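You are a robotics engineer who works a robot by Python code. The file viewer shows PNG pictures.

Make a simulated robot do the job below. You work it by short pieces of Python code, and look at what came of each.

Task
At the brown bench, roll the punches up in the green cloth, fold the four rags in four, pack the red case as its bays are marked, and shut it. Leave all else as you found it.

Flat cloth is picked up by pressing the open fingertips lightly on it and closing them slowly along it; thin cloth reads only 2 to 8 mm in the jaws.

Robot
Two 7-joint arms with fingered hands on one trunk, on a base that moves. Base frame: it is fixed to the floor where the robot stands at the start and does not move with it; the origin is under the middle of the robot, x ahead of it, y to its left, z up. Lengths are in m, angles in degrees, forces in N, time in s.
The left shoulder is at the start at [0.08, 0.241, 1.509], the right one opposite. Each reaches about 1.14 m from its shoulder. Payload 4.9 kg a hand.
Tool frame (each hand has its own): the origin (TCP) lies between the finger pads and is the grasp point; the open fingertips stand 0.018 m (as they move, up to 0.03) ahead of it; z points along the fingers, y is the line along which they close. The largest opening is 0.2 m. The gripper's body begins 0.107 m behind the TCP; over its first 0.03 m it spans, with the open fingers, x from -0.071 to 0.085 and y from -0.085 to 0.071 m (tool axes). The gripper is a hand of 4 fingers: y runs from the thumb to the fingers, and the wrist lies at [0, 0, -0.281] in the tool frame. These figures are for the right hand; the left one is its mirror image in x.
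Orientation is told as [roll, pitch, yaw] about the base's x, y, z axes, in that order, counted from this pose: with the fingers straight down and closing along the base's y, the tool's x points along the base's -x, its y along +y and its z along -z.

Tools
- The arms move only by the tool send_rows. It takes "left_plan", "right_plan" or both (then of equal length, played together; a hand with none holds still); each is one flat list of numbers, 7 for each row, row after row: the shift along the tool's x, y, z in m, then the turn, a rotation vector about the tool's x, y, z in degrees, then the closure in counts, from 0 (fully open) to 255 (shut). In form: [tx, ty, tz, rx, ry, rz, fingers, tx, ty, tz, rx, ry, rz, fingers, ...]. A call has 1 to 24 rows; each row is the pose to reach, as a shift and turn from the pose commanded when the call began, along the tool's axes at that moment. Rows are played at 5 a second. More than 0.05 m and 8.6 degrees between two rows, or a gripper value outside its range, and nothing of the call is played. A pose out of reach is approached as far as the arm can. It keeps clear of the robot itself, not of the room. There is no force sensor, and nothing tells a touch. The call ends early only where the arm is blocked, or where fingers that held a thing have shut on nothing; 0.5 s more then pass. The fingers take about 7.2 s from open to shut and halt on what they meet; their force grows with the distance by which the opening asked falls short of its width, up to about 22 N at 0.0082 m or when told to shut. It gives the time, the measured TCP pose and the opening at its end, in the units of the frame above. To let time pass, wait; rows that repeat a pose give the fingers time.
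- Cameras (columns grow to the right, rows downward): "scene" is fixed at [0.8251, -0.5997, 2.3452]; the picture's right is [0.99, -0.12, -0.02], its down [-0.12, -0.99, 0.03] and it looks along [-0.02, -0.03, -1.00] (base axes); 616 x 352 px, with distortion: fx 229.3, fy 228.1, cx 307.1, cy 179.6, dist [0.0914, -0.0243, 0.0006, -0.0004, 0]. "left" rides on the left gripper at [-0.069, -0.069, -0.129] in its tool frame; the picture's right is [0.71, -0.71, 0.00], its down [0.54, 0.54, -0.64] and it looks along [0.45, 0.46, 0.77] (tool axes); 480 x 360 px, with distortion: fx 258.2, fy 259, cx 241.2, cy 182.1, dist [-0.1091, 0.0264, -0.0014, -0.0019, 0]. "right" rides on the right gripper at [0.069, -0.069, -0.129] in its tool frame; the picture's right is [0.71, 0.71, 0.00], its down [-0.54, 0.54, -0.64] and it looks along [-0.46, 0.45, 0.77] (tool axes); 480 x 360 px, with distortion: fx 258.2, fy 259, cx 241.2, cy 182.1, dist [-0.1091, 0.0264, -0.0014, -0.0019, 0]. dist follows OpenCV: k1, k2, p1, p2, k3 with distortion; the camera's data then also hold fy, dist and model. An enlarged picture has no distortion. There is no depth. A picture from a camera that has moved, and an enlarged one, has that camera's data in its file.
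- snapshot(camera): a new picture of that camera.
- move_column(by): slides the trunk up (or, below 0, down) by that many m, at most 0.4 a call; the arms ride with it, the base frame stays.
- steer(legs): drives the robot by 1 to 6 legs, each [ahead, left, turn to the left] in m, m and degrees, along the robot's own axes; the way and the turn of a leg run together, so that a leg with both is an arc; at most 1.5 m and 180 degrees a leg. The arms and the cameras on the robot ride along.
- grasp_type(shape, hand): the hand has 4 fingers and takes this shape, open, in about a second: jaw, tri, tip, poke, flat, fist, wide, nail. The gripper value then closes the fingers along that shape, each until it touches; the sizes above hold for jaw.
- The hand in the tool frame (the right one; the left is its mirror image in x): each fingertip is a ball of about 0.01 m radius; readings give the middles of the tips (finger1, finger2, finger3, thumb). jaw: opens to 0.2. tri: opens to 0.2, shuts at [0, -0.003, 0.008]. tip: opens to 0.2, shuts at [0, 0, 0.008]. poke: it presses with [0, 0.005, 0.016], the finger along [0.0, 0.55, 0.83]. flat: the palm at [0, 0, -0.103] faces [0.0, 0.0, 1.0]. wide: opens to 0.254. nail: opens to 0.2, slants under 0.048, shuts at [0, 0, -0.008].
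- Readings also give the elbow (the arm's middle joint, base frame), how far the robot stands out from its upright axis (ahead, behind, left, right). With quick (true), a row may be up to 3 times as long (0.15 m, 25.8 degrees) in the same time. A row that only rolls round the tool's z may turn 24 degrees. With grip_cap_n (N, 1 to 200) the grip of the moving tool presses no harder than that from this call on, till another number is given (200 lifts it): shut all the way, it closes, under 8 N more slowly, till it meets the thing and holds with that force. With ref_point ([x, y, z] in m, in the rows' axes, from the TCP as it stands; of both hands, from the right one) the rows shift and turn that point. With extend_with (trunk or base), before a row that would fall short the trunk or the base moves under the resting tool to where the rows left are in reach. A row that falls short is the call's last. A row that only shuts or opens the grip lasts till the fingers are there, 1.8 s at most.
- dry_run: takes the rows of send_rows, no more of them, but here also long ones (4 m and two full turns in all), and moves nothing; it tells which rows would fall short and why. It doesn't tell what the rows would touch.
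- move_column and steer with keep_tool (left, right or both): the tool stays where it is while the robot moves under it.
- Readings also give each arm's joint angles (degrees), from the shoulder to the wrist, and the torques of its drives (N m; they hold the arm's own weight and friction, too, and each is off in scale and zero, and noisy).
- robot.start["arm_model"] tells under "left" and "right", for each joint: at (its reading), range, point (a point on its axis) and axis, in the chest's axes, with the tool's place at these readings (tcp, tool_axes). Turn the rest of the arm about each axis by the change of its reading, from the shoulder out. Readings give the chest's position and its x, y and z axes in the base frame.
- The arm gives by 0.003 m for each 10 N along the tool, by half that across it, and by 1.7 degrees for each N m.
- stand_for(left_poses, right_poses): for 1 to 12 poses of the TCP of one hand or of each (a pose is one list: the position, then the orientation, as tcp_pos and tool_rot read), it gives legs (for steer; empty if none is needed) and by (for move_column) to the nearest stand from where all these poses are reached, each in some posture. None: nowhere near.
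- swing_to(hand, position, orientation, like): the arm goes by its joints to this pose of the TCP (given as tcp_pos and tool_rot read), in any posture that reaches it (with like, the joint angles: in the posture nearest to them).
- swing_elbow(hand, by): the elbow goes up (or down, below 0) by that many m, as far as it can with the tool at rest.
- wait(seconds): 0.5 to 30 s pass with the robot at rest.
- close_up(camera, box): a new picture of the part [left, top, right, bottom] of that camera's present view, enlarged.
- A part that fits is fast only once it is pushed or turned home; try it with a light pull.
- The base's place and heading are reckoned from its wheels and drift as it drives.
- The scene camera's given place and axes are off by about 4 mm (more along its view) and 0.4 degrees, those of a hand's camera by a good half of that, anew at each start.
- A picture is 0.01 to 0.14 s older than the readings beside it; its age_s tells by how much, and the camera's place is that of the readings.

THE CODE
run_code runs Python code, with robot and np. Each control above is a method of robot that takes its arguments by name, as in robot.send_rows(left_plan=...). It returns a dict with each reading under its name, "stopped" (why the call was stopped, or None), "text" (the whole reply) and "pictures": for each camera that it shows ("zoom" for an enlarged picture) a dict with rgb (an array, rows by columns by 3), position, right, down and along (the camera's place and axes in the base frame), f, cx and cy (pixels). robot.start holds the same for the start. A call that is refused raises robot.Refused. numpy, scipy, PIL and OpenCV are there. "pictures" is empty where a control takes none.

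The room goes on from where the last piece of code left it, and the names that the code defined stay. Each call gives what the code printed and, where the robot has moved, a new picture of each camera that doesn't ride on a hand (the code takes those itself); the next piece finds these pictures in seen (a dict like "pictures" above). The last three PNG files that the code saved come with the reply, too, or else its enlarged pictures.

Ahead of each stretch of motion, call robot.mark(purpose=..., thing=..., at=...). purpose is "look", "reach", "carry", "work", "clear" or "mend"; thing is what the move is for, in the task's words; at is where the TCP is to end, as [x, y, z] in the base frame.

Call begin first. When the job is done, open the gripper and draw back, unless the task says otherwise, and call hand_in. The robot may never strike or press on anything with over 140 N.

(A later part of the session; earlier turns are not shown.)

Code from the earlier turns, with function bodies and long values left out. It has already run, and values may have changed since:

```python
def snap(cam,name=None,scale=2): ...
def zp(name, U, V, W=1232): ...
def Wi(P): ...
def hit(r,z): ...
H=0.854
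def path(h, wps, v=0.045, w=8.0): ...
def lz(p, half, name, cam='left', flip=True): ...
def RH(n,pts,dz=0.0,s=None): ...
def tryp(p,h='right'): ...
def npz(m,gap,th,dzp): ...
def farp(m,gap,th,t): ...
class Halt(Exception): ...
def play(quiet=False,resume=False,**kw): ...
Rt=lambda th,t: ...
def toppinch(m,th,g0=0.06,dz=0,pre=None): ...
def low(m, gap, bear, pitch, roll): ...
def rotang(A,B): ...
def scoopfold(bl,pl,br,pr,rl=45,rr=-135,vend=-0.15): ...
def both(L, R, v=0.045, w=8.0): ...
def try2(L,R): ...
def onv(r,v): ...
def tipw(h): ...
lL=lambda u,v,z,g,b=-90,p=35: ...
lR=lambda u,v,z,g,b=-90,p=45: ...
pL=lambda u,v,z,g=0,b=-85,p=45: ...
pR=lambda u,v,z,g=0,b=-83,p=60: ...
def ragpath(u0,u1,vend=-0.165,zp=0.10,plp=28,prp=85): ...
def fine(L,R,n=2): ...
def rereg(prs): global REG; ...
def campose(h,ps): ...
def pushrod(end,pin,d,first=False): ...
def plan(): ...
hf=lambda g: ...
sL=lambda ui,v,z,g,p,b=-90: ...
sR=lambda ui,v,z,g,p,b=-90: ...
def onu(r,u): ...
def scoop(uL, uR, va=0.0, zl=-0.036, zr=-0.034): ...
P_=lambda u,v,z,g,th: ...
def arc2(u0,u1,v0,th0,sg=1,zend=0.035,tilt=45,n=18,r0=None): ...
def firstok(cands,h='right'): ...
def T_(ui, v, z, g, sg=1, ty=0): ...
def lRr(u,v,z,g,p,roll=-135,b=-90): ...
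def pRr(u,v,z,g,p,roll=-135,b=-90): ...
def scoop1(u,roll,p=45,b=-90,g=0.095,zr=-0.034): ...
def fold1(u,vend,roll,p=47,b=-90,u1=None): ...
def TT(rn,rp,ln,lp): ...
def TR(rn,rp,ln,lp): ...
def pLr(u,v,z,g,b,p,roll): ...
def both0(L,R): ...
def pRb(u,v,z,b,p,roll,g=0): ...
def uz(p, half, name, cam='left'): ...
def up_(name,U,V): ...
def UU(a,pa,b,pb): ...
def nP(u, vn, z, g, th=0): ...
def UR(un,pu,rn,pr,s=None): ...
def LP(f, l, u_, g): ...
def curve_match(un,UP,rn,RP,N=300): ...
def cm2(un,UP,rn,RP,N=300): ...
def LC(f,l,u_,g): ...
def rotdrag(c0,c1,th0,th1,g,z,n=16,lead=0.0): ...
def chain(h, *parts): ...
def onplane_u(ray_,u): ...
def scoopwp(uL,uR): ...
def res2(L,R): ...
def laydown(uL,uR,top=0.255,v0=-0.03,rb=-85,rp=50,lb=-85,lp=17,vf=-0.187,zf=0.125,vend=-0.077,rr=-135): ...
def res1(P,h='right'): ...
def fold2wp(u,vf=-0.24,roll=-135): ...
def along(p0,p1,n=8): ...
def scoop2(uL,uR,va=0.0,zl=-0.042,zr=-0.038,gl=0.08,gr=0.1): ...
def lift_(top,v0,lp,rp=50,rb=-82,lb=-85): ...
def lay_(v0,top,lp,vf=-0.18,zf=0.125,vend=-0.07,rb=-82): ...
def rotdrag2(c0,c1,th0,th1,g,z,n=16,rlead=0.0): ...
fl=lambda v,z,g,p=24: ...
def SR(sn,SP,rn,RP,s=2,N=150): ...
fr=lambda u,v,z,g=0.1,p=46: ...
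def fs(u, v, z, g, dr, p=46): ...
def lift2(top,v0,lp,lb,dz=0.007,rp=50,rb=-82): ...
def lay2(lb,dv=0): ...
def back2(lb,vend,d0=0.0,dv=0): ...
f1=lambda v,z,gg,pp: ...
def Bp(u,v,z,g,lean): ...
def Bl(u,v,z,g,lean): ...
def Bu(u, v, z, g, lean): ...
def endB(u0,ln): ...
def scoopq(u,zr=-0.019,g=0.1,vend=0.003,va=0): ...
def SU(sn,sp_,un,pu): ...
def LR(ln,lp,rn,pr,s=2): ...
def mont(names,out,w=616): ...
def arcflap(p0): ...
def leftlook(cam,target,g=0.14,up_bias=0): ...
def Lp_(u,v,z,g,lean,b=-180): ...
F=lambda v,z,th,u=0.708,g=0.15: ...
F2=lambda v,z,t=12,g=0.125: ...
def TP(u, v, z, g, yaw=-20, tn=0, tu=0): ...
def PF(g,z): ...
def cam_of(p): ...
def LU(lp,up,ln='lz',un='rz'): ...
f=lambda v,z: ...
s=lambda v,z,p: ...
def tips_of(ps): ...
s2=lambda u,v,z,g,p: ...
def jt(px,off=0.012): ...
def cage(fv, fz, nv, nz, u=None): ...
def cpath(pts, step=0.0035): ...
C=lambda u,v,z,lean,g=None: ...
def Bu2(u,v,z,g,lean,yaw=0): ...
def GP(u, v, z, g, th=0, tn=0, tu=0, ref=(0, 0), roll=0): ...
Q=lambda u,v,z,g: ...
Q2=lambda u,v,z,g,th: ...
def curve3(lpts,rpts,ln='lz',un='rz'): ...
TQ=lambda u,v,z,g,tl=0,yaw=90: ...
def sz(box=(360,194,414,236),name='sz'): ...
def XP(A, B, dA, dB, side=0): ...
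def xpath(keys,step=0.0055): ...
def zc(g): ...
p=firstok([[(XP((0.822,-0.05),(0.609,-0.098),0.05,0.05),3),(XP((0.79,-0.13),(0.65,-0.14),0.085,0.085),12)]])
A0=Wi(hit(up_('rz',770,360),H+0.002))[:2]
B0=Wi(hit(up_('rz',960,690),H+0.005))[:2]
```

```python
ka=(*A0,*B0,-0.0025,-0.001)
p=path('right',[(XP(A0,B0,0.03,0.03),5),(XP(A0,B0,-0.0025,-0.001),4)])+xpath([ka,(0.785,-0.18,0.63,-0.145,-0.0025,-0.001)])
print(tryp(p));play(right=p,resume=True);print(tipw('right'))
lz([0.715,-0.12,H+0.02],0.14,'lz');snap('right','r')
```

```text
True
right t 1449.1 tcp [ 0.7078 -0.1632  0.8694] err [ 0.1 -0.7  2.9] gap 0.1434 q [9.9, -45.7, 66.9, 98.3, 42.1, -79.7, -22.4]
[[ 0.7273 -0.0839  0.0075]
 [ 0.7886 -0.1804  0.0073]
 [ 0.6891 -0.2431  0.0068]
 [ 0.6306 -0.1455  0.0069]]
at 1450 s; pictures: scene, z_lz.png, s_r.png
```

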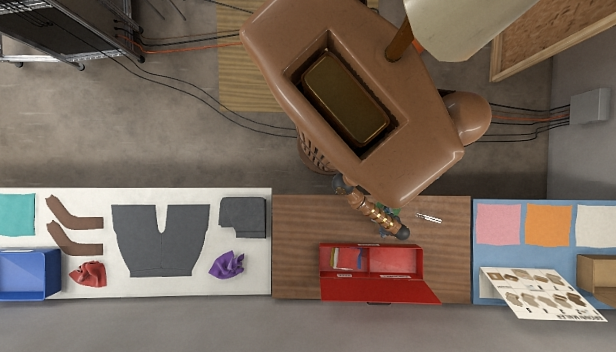

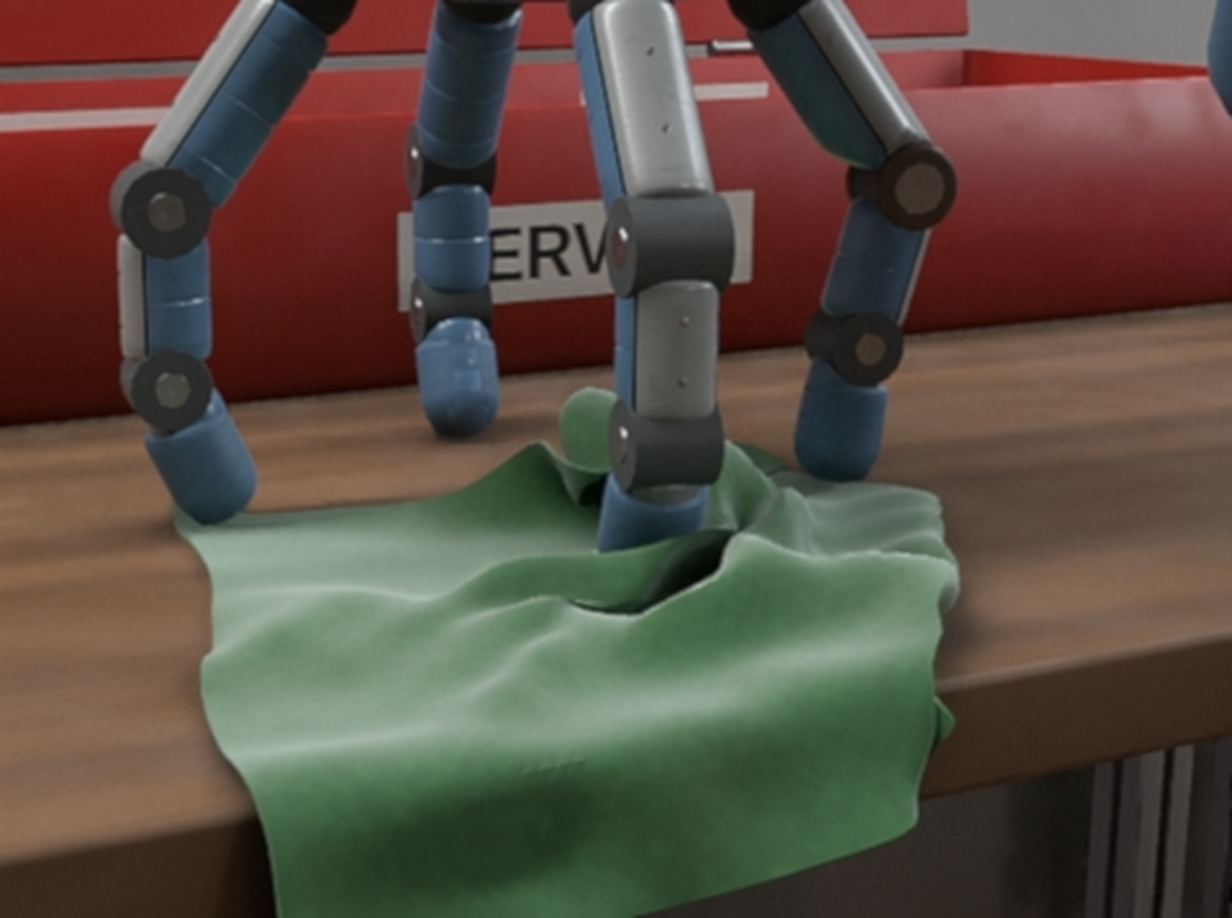

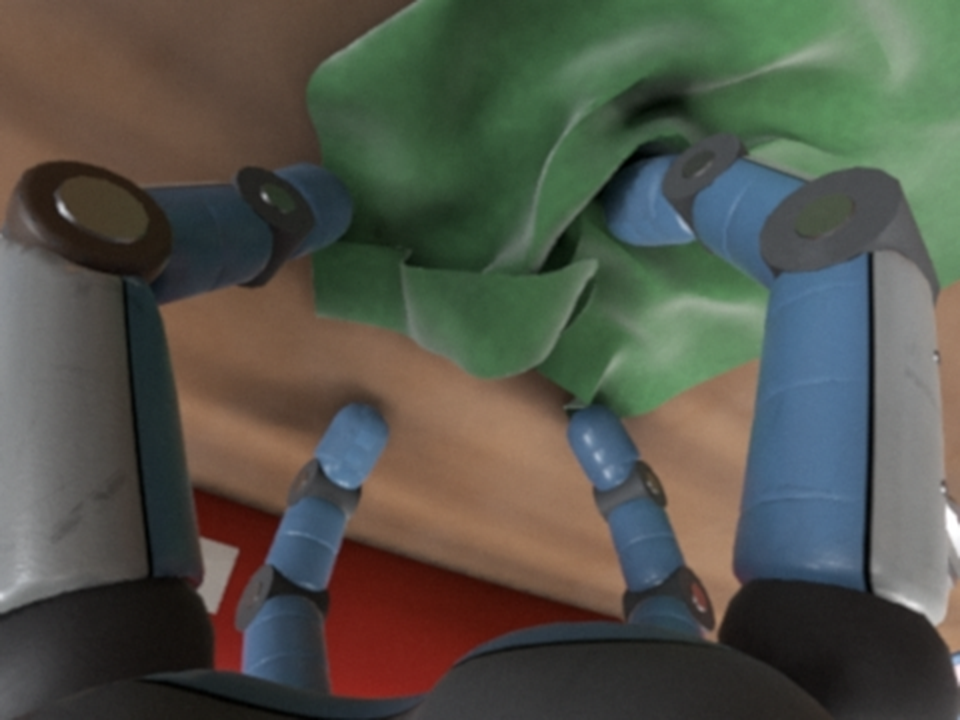

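```python
p=xpath([(0.785,-0.18,0.63,-0.145,-0.0025,-0.001),(0.79,-0.183,0.633,-0.147,-0.002,-0.004),(0.84,-0.20,0.642,-0.155,-0.002,-0.004)])
print(tryp(p));play(right=p,resume=True);print(tipw('right'))
lz([0.73,-0.10,H+0.01],0.15,'lz');snap('right','r')
```

```text
True
right t 1452.3 tcp [ 0.742  -0.1785  0.8671] err [ 0.9 -1.1  2.4] gap 0.1863 q [4.2, -44.3, 70.6, 95.1, 42.3, -79.9, -21.4]
[[ 0.7659 -0.075   0.0059]
 [ 0.8436 -0.2016  0.006 ]
 [ 0.7181 -0.2809  0.0045]
 [ 0.6366 -0.1532  0.005 ]]
at 1453 s; pictures: scene, z_lz.png, s_r.png
```

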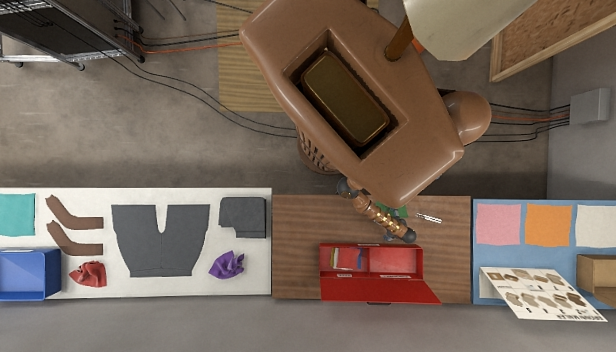

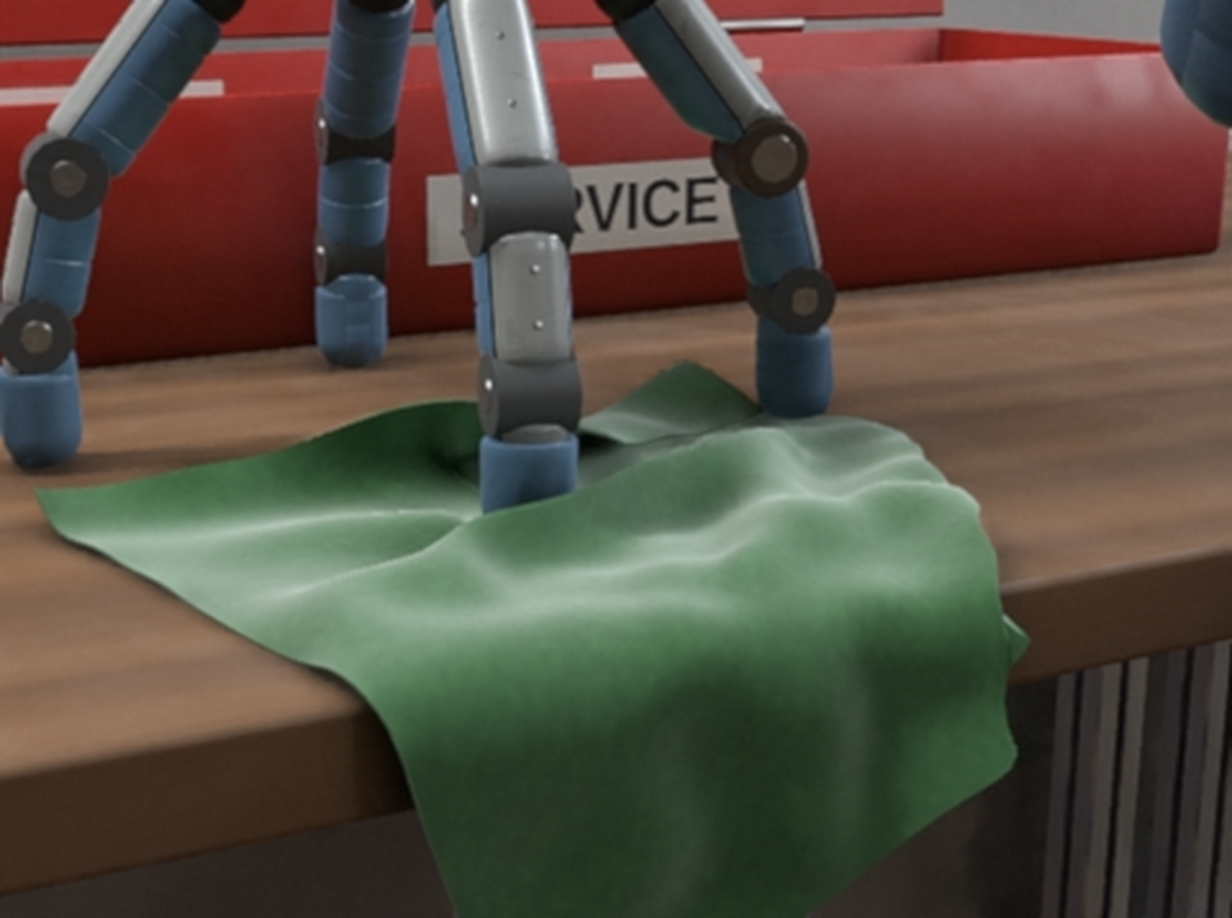

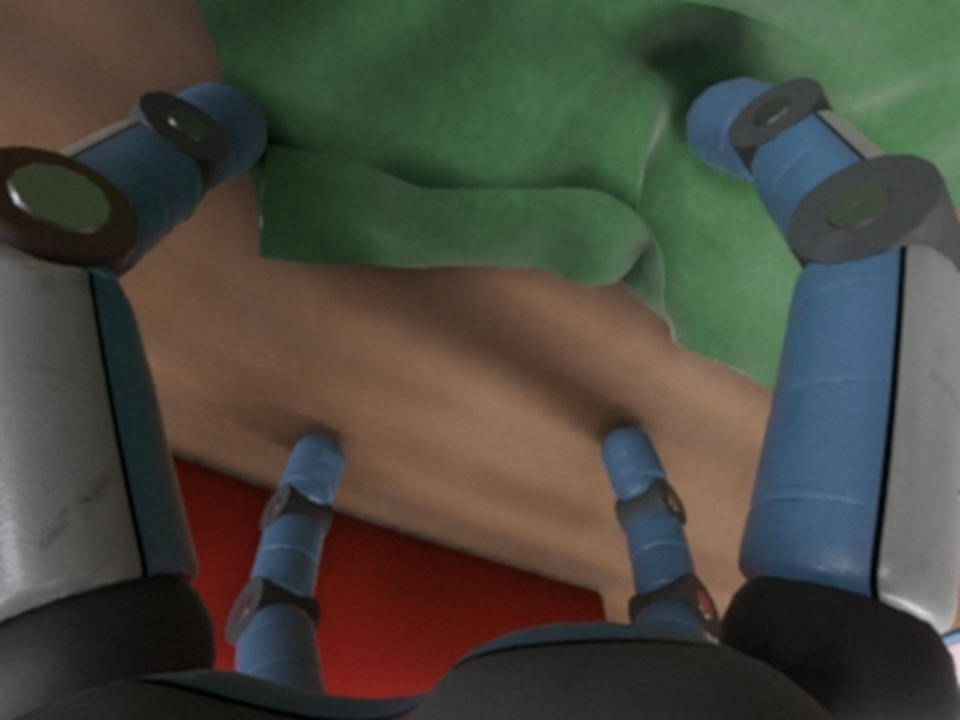

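```python
p=firstok([[(XP((0.84,-0.20),(0.642,-0.155),0.04,0.04),3),farp([0.735,-0.15,H+0.075],0.186,5,10)]])
play(right=p,resume=True)
lz([0.73,-0.07,H-0.01],0.16,'lz');snap('right','r');uz([0.73,-0.09,H+0.0],0.17,'rz','right')
```

```text
cand 0 11
STOPPED: stopped in row 3 (right hand): the held thing left the tool; the commanded pose is now the measured one
stopped in row 3 (right hand): the held thing left the tool; the commanded pose is now the measured one
right t 1456.5 tcp [ 0.7288 -0.0806  0.9494] err [-0.1 -0.3 -0.1] gap 0.1851 q [8.1, -53.2, 64.6, 111.7, 55.2, -88.9, -73.9]
at 1456 s; pictures: scene, z_lz.png, s_r.png, z_rz.png
```

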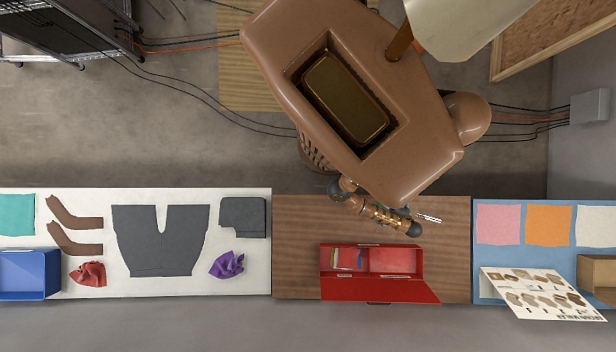

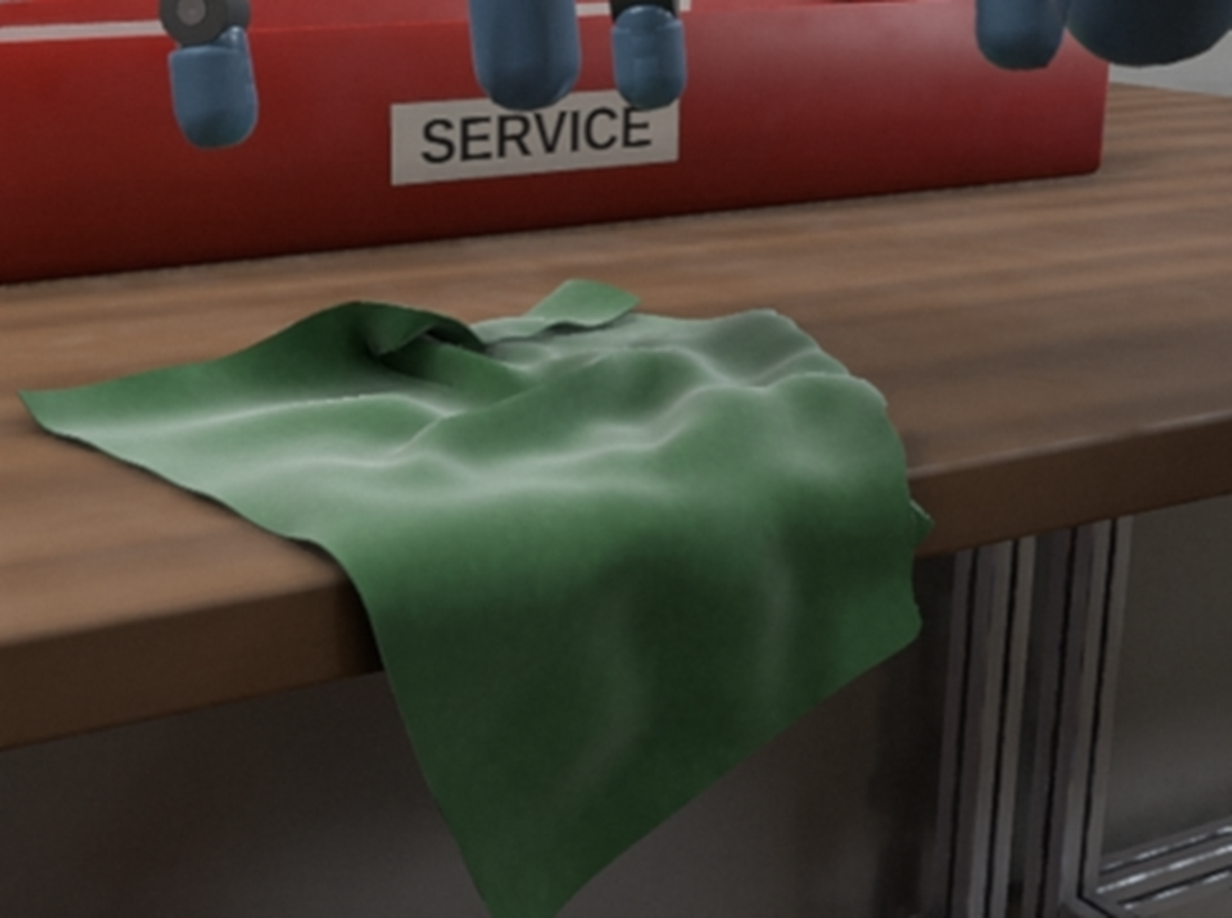

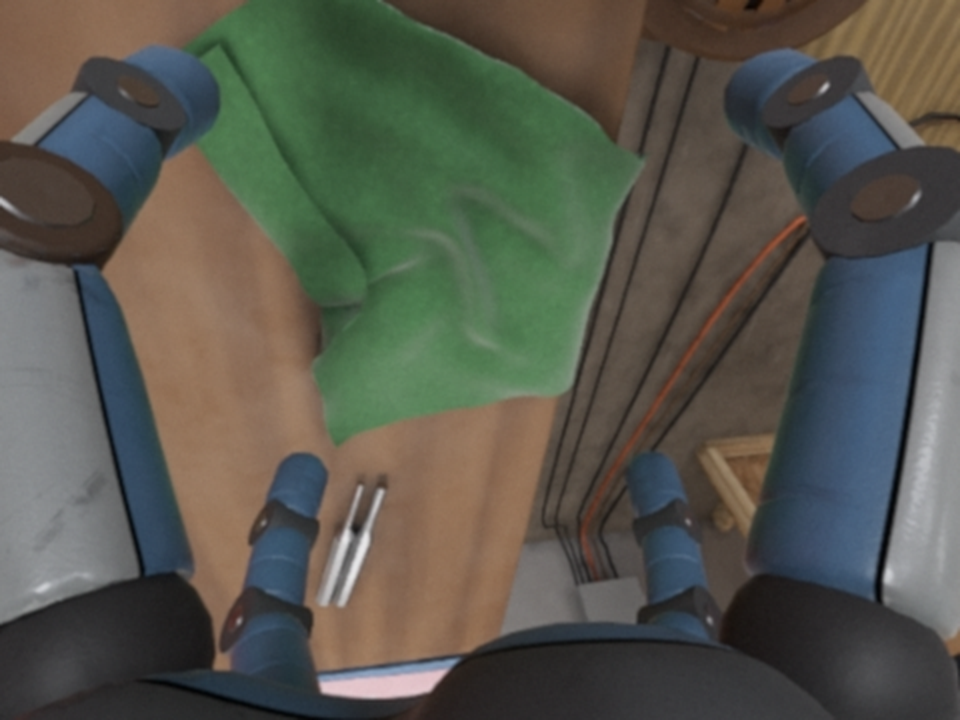

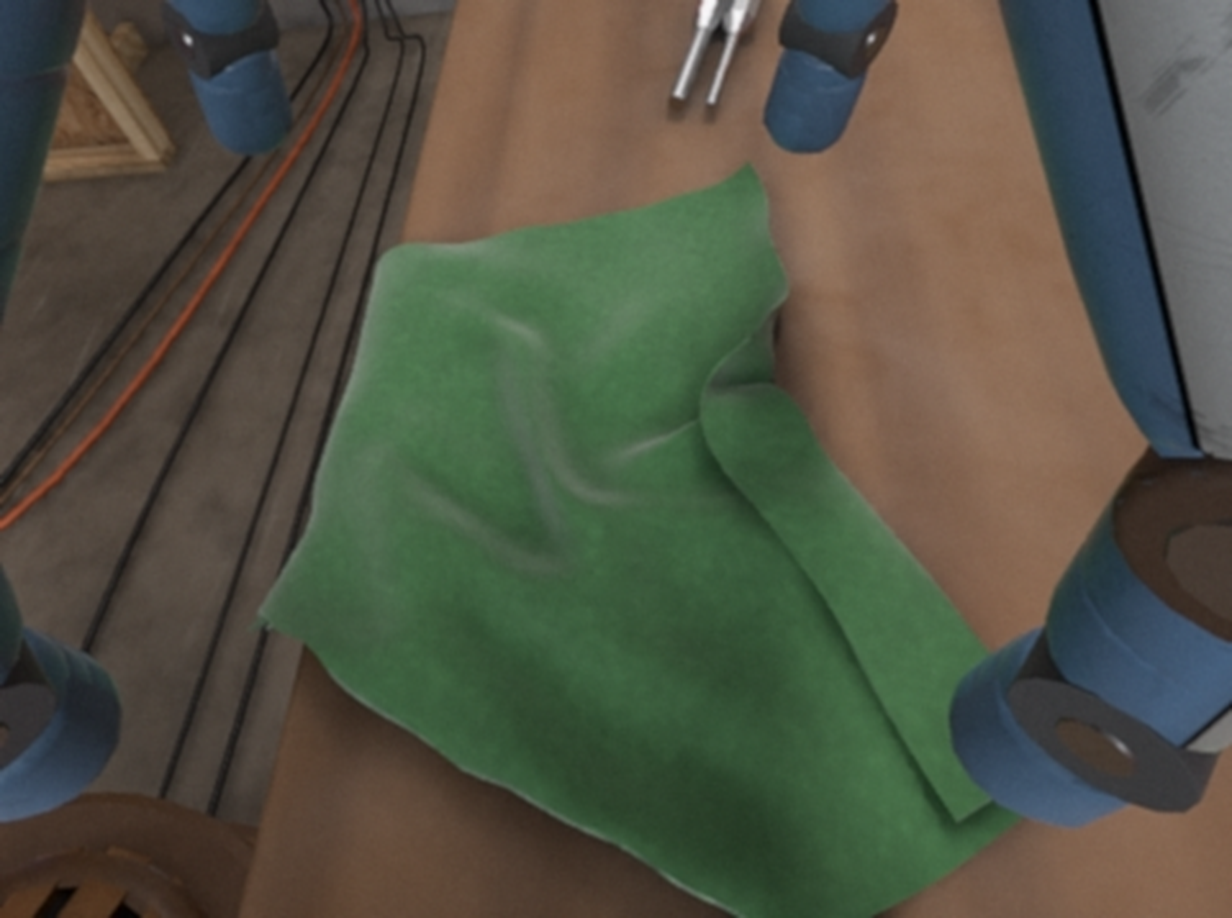

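```python
for p_,h_ in [((860,820),0.003),((660,290),0.003),((960,820),0.004),((750,165),0.004),((720,390),0.015),((790,925),0.003),((1020,820),0.003)]:
    print(p_,(Wi(hit(up_('rz',*p_),H+h_))-[0,0,H]).round(3))
def FP(Bt,Af,z,lean=10,roll=0.0):
    # far pair: thumb at Bt (-u), finger3 at Af (+u)
    Bt=np.array(Bt,float);Af=np.array(Af,float);sp=np.linalg.norm(Af-Bt);g=min(2*(sp/np.sqrt(2)-0.0095),0.2);th=np.degrees(np.arctan2(*(Af-Bt)[::-1]));m=(Af+Bt)/2
    return GP(m[0],m[1],z,g,th,-lean,roll,(0,-1))
print(tips_of(FP((0.655,-0.125),(0.80,-0.10),0.003)).round(3))
```

```text
(860, 820) [ 0.661 -0.148  0.003]
(660, 290) [ 0.813 -0.109  0.003]
(960, 820) [ 0.662 -0.168  0.004]
(750, 165) [ 0.873 -0.144  0.004]
(720, 390) [ 0.765 -0.125  0.015]
(790, 925) [ 0.641 -0.13   0.003]
(1020, 820) [ 0.663 -0.18   0.003]
[[ 0.63   0.018  0.029]
 [ 0.775  0.043  0.029]
 [ 0.8   -0.1    0.003]
 [ 0.655 -0.125  0.003]]
at 1456 s; pictures: none, as the robot has not moved
```

```python
p=firstok([[(FP((0.668,-0.142),(0.812,-0.112),0.025),3),(FP((0.668,-0.142),(0.812,-0.112),0.0035),3),(FP((0.675,-0.08),(0.822,-0.078),0.0035),5),(FP((0.69,-0.016),(0.832,-0.054),0.0035),6)]])
play(right=p,resume=True);print(tipw('right'))
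lz([0.71,0.0,H-0.07],0.19,'lz');snap('right','r')
```

```text
cand 0 17
right t 1460.4 tcp [0.7802 0.0319 0.8797] err [ 0.7 -1.8  1.6] gap 0.1878 q [12.3, -47.5, 48.5, 115.1, 43.1, -80.7, -44.9]
[[ 0.7281  0.1224  0.0287]
 [ 0.8704  0.0844  0.0295]
 [ 0.8324 -0.0554  0.0059]
 [ 0.6906 -0.0181  0.0057]]
at 1461 s; pictures: scene, z_lz.png, s_r.png
```

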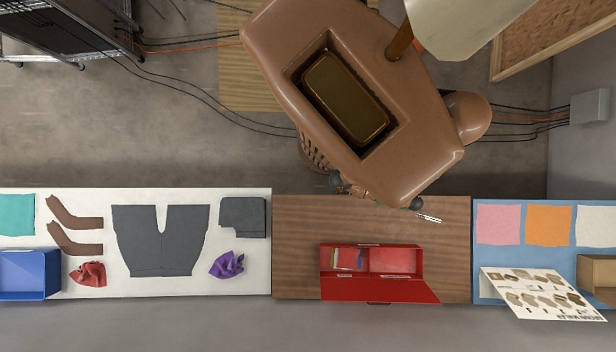

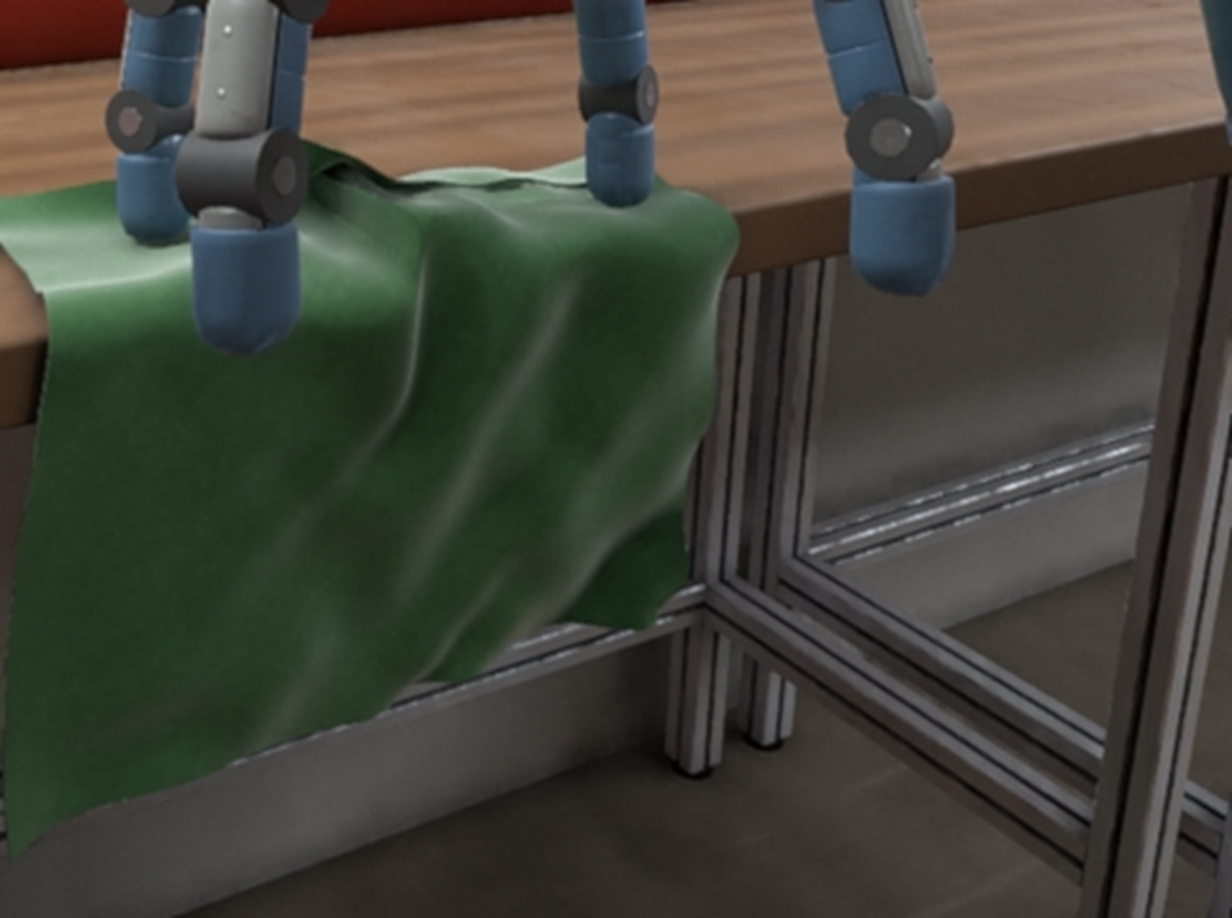

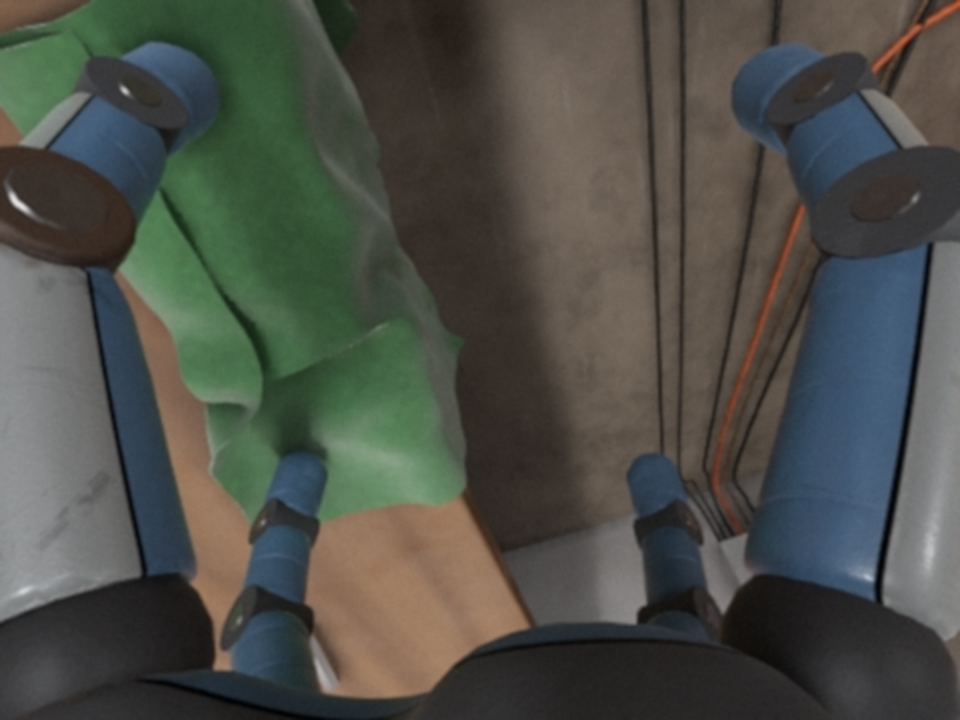

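```python
def onv_(ln,px,v):
    o,d=zp(ln,*px);a=Wi(o);d=Wi(o+d)-a;return (a+d*(v-a[1])/d[1]-[0,0,H]).round(3)
for px in [(12,852),(365,718),(480,678),(655,628),(685,570),(735,240),(45,295)]:print(px,onv_('lz',px,0.008))
RH('r',[(0,45),(65,35),(250,405),(212,470),(465,490)],0.004,2)
p=firstok([[(FP((0.675,-0.07),(0.82,-0.095),0.0035),5),(FP((0.665,-0.115),(0.812,-0.13),0.0035),4)]])
play(right=p,resume=True);print(tipw('right'))
lz([0.73,-0.04,H-0.01],0.17,'lz');snap('right','r')
```

```text
(12, 852) [ 0.905  0.008 -0.143]
(365, 718) [ 0.797  0.008 -0.138]
(480, 678) [ 0.756  0.008 -0.137]
(655, 628) [ 0.687  0.008 -0.14 ]
(685, 570) [ 0.676  0.008 -0.122]
(735, 240) [ 0.665  0.008 -0.01 ]
(45, 295) [0.888 0.008 0.011]
(0, 45) [ 0.6682 -0.053 ]
(65, 35) [ 0.6711 -0.0378]
(250, 405) [ 0.7926 -0.0589]
(212, 470) [ 0.8192 -0.0931]
(465, 490) [0.8798 0.0014]
cand 0 9
right t 1465.2 tcp [ 0.7469 -0.0511  0.8805] err [1.2 0.2 2.3] gap 0.1905 q [6.7, -52.1, 56.6, 106.9, 51.8, -78.7, -61.0]
[[ 0.6808  0.0298  0.0299]
 [ 0.8295  0.0152  0.0304]
 [ 0.8125 -0.131   0.0062]
 [ 0.6658 -0.1152  0.0064]]
at 1466 s; pictures: scene, z_lz.png, s_r.png
```

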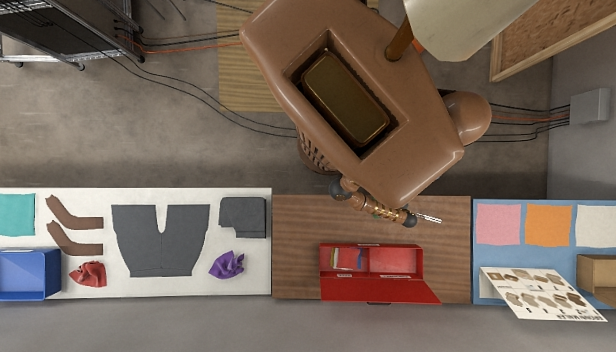

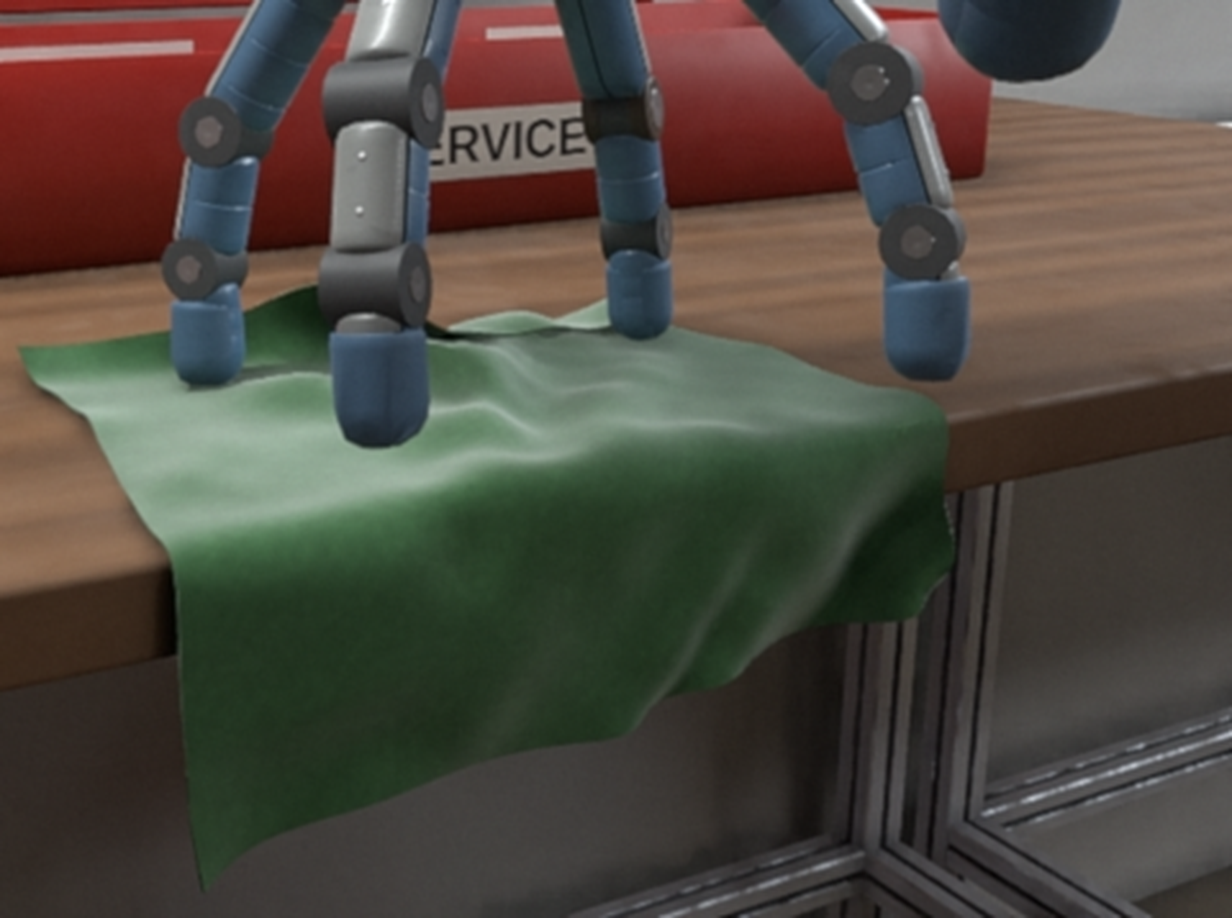

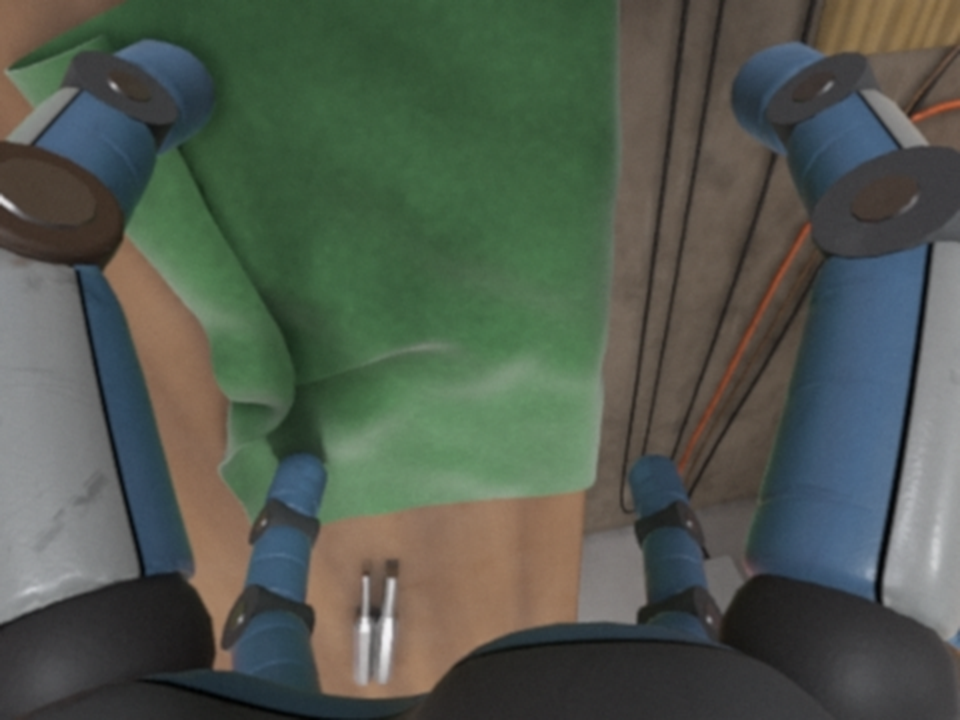

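```python
for px in [(205,888),(380,800),(630,735),(730,683),(815,628),(915,620),(950,565),(945,410),(170,545)]:print(px,onv_('lz',px,0.006))
p=firstok([[(FP((0.662,-0.158),(0.809,-0.178),0.0035),6)]])
play(right=p,resume=True);print(tipw('right'))
lz([0.73,-0.06,H+0.0],0.17,'lz');snap('right','r')
```

```text
(205, 888) [ 0.871  0.006 -0.083]
(380, 800) [ 0.825  0.006 -0.072]
(630, 735) [ 0.75   0.006 -0.073]
(730, 683) [ 0.718  0.006 -0.065]
(815, 628) [ 0.689  0.006 -0.055]
(915, 620) [ 0.652  0.006 -0.06 ]
(950, 565) [ 0.64   0.006 -0.045]
(945, 410) [0.647 0.006 0.003]
(170, 545) [0.876 0.006 0.003]
cand 0 6
right t 1467.9 tcp [ 0.7463 -0.097   0.8801] err [ 1.1 -0.1  1.8] gap 0.1902 q [3.4, -52.1, 61.6, 101.3, 54.8, -78.4, -63.7]
[[ 0.6826 -0.0141  0.0295]
 [ 0.8308 -0.0331  0.0298]
 [ 0.8107 -0.1784  0.0062]
 [ 0.6636 -0.1592  0.0064]]
at 1468 s; pictures: scene, z_lz.png, s_r.png
```

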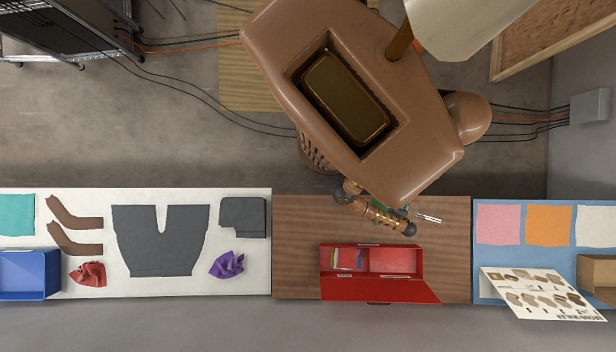

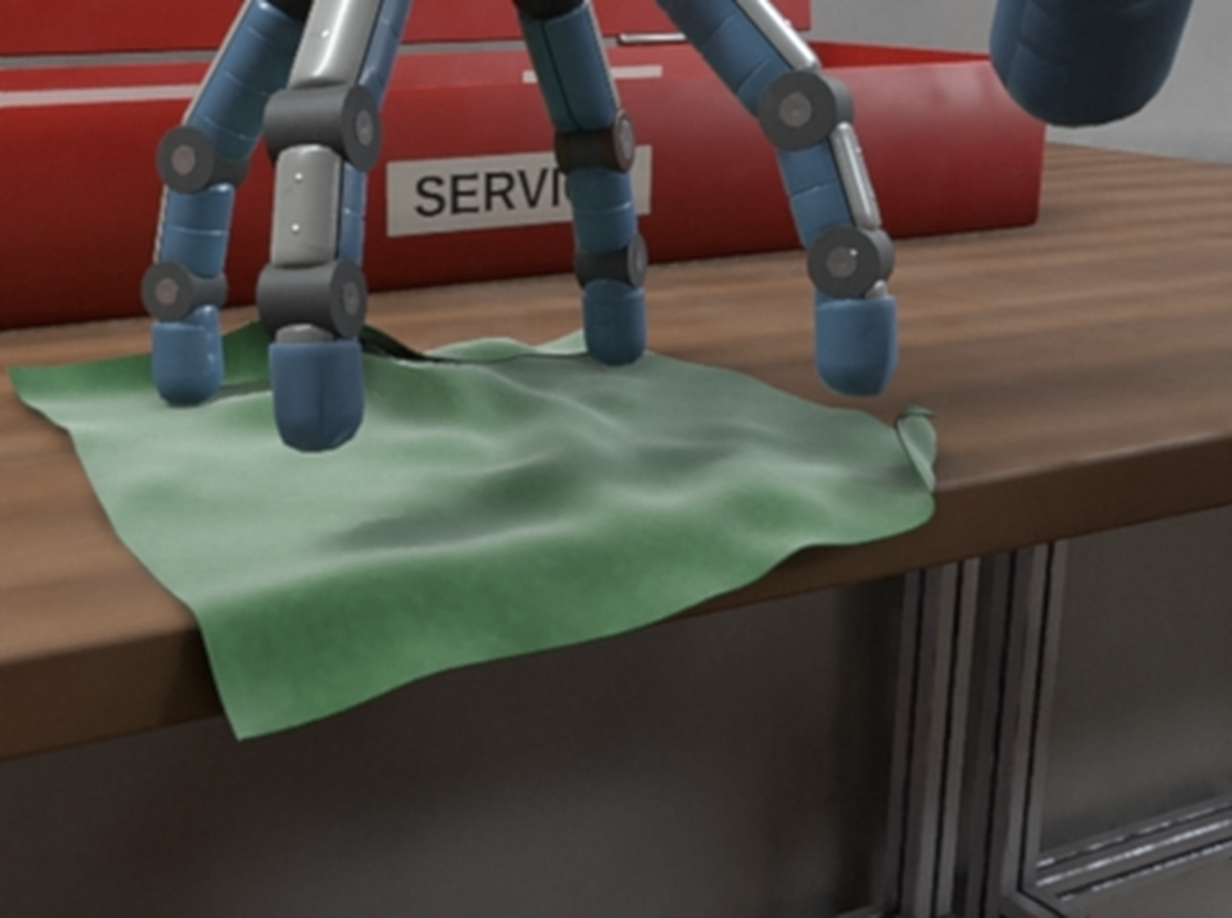

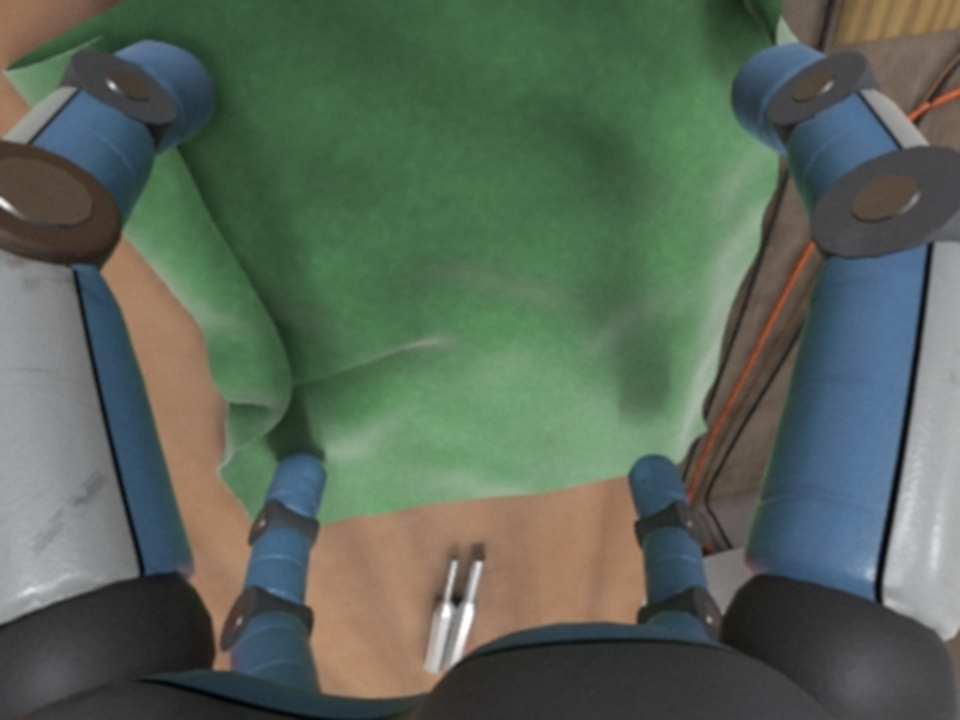

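```python
p=firstok([[(FP((0.662,-0.158),(0.809,-0.178),0.03),2),GP(0.76,-0.14,0.06,0.12,-10)]])
play(right=p,resume=True)
lz([0.78,-0.17,H+0.01],0.06,'lz');uz([0.78,-0.17,H+0.01],0.06,'rz','right');lz([0.64,-0.02,H+0.0],0.04,'lz2')
```

```text
cand 0 4
right t 1469.7 tcp [ 0.7604 -0.1405  0.9225] err [ 0.3 -0.5  0.5] gap 0.1497 q [1.8, -54.0, 64.4, 106.6, 47.8, -80.0, -55.7]
at 1470 s; pictures: scene, z_lz.png, z_rz.png, z_lz2.png
```

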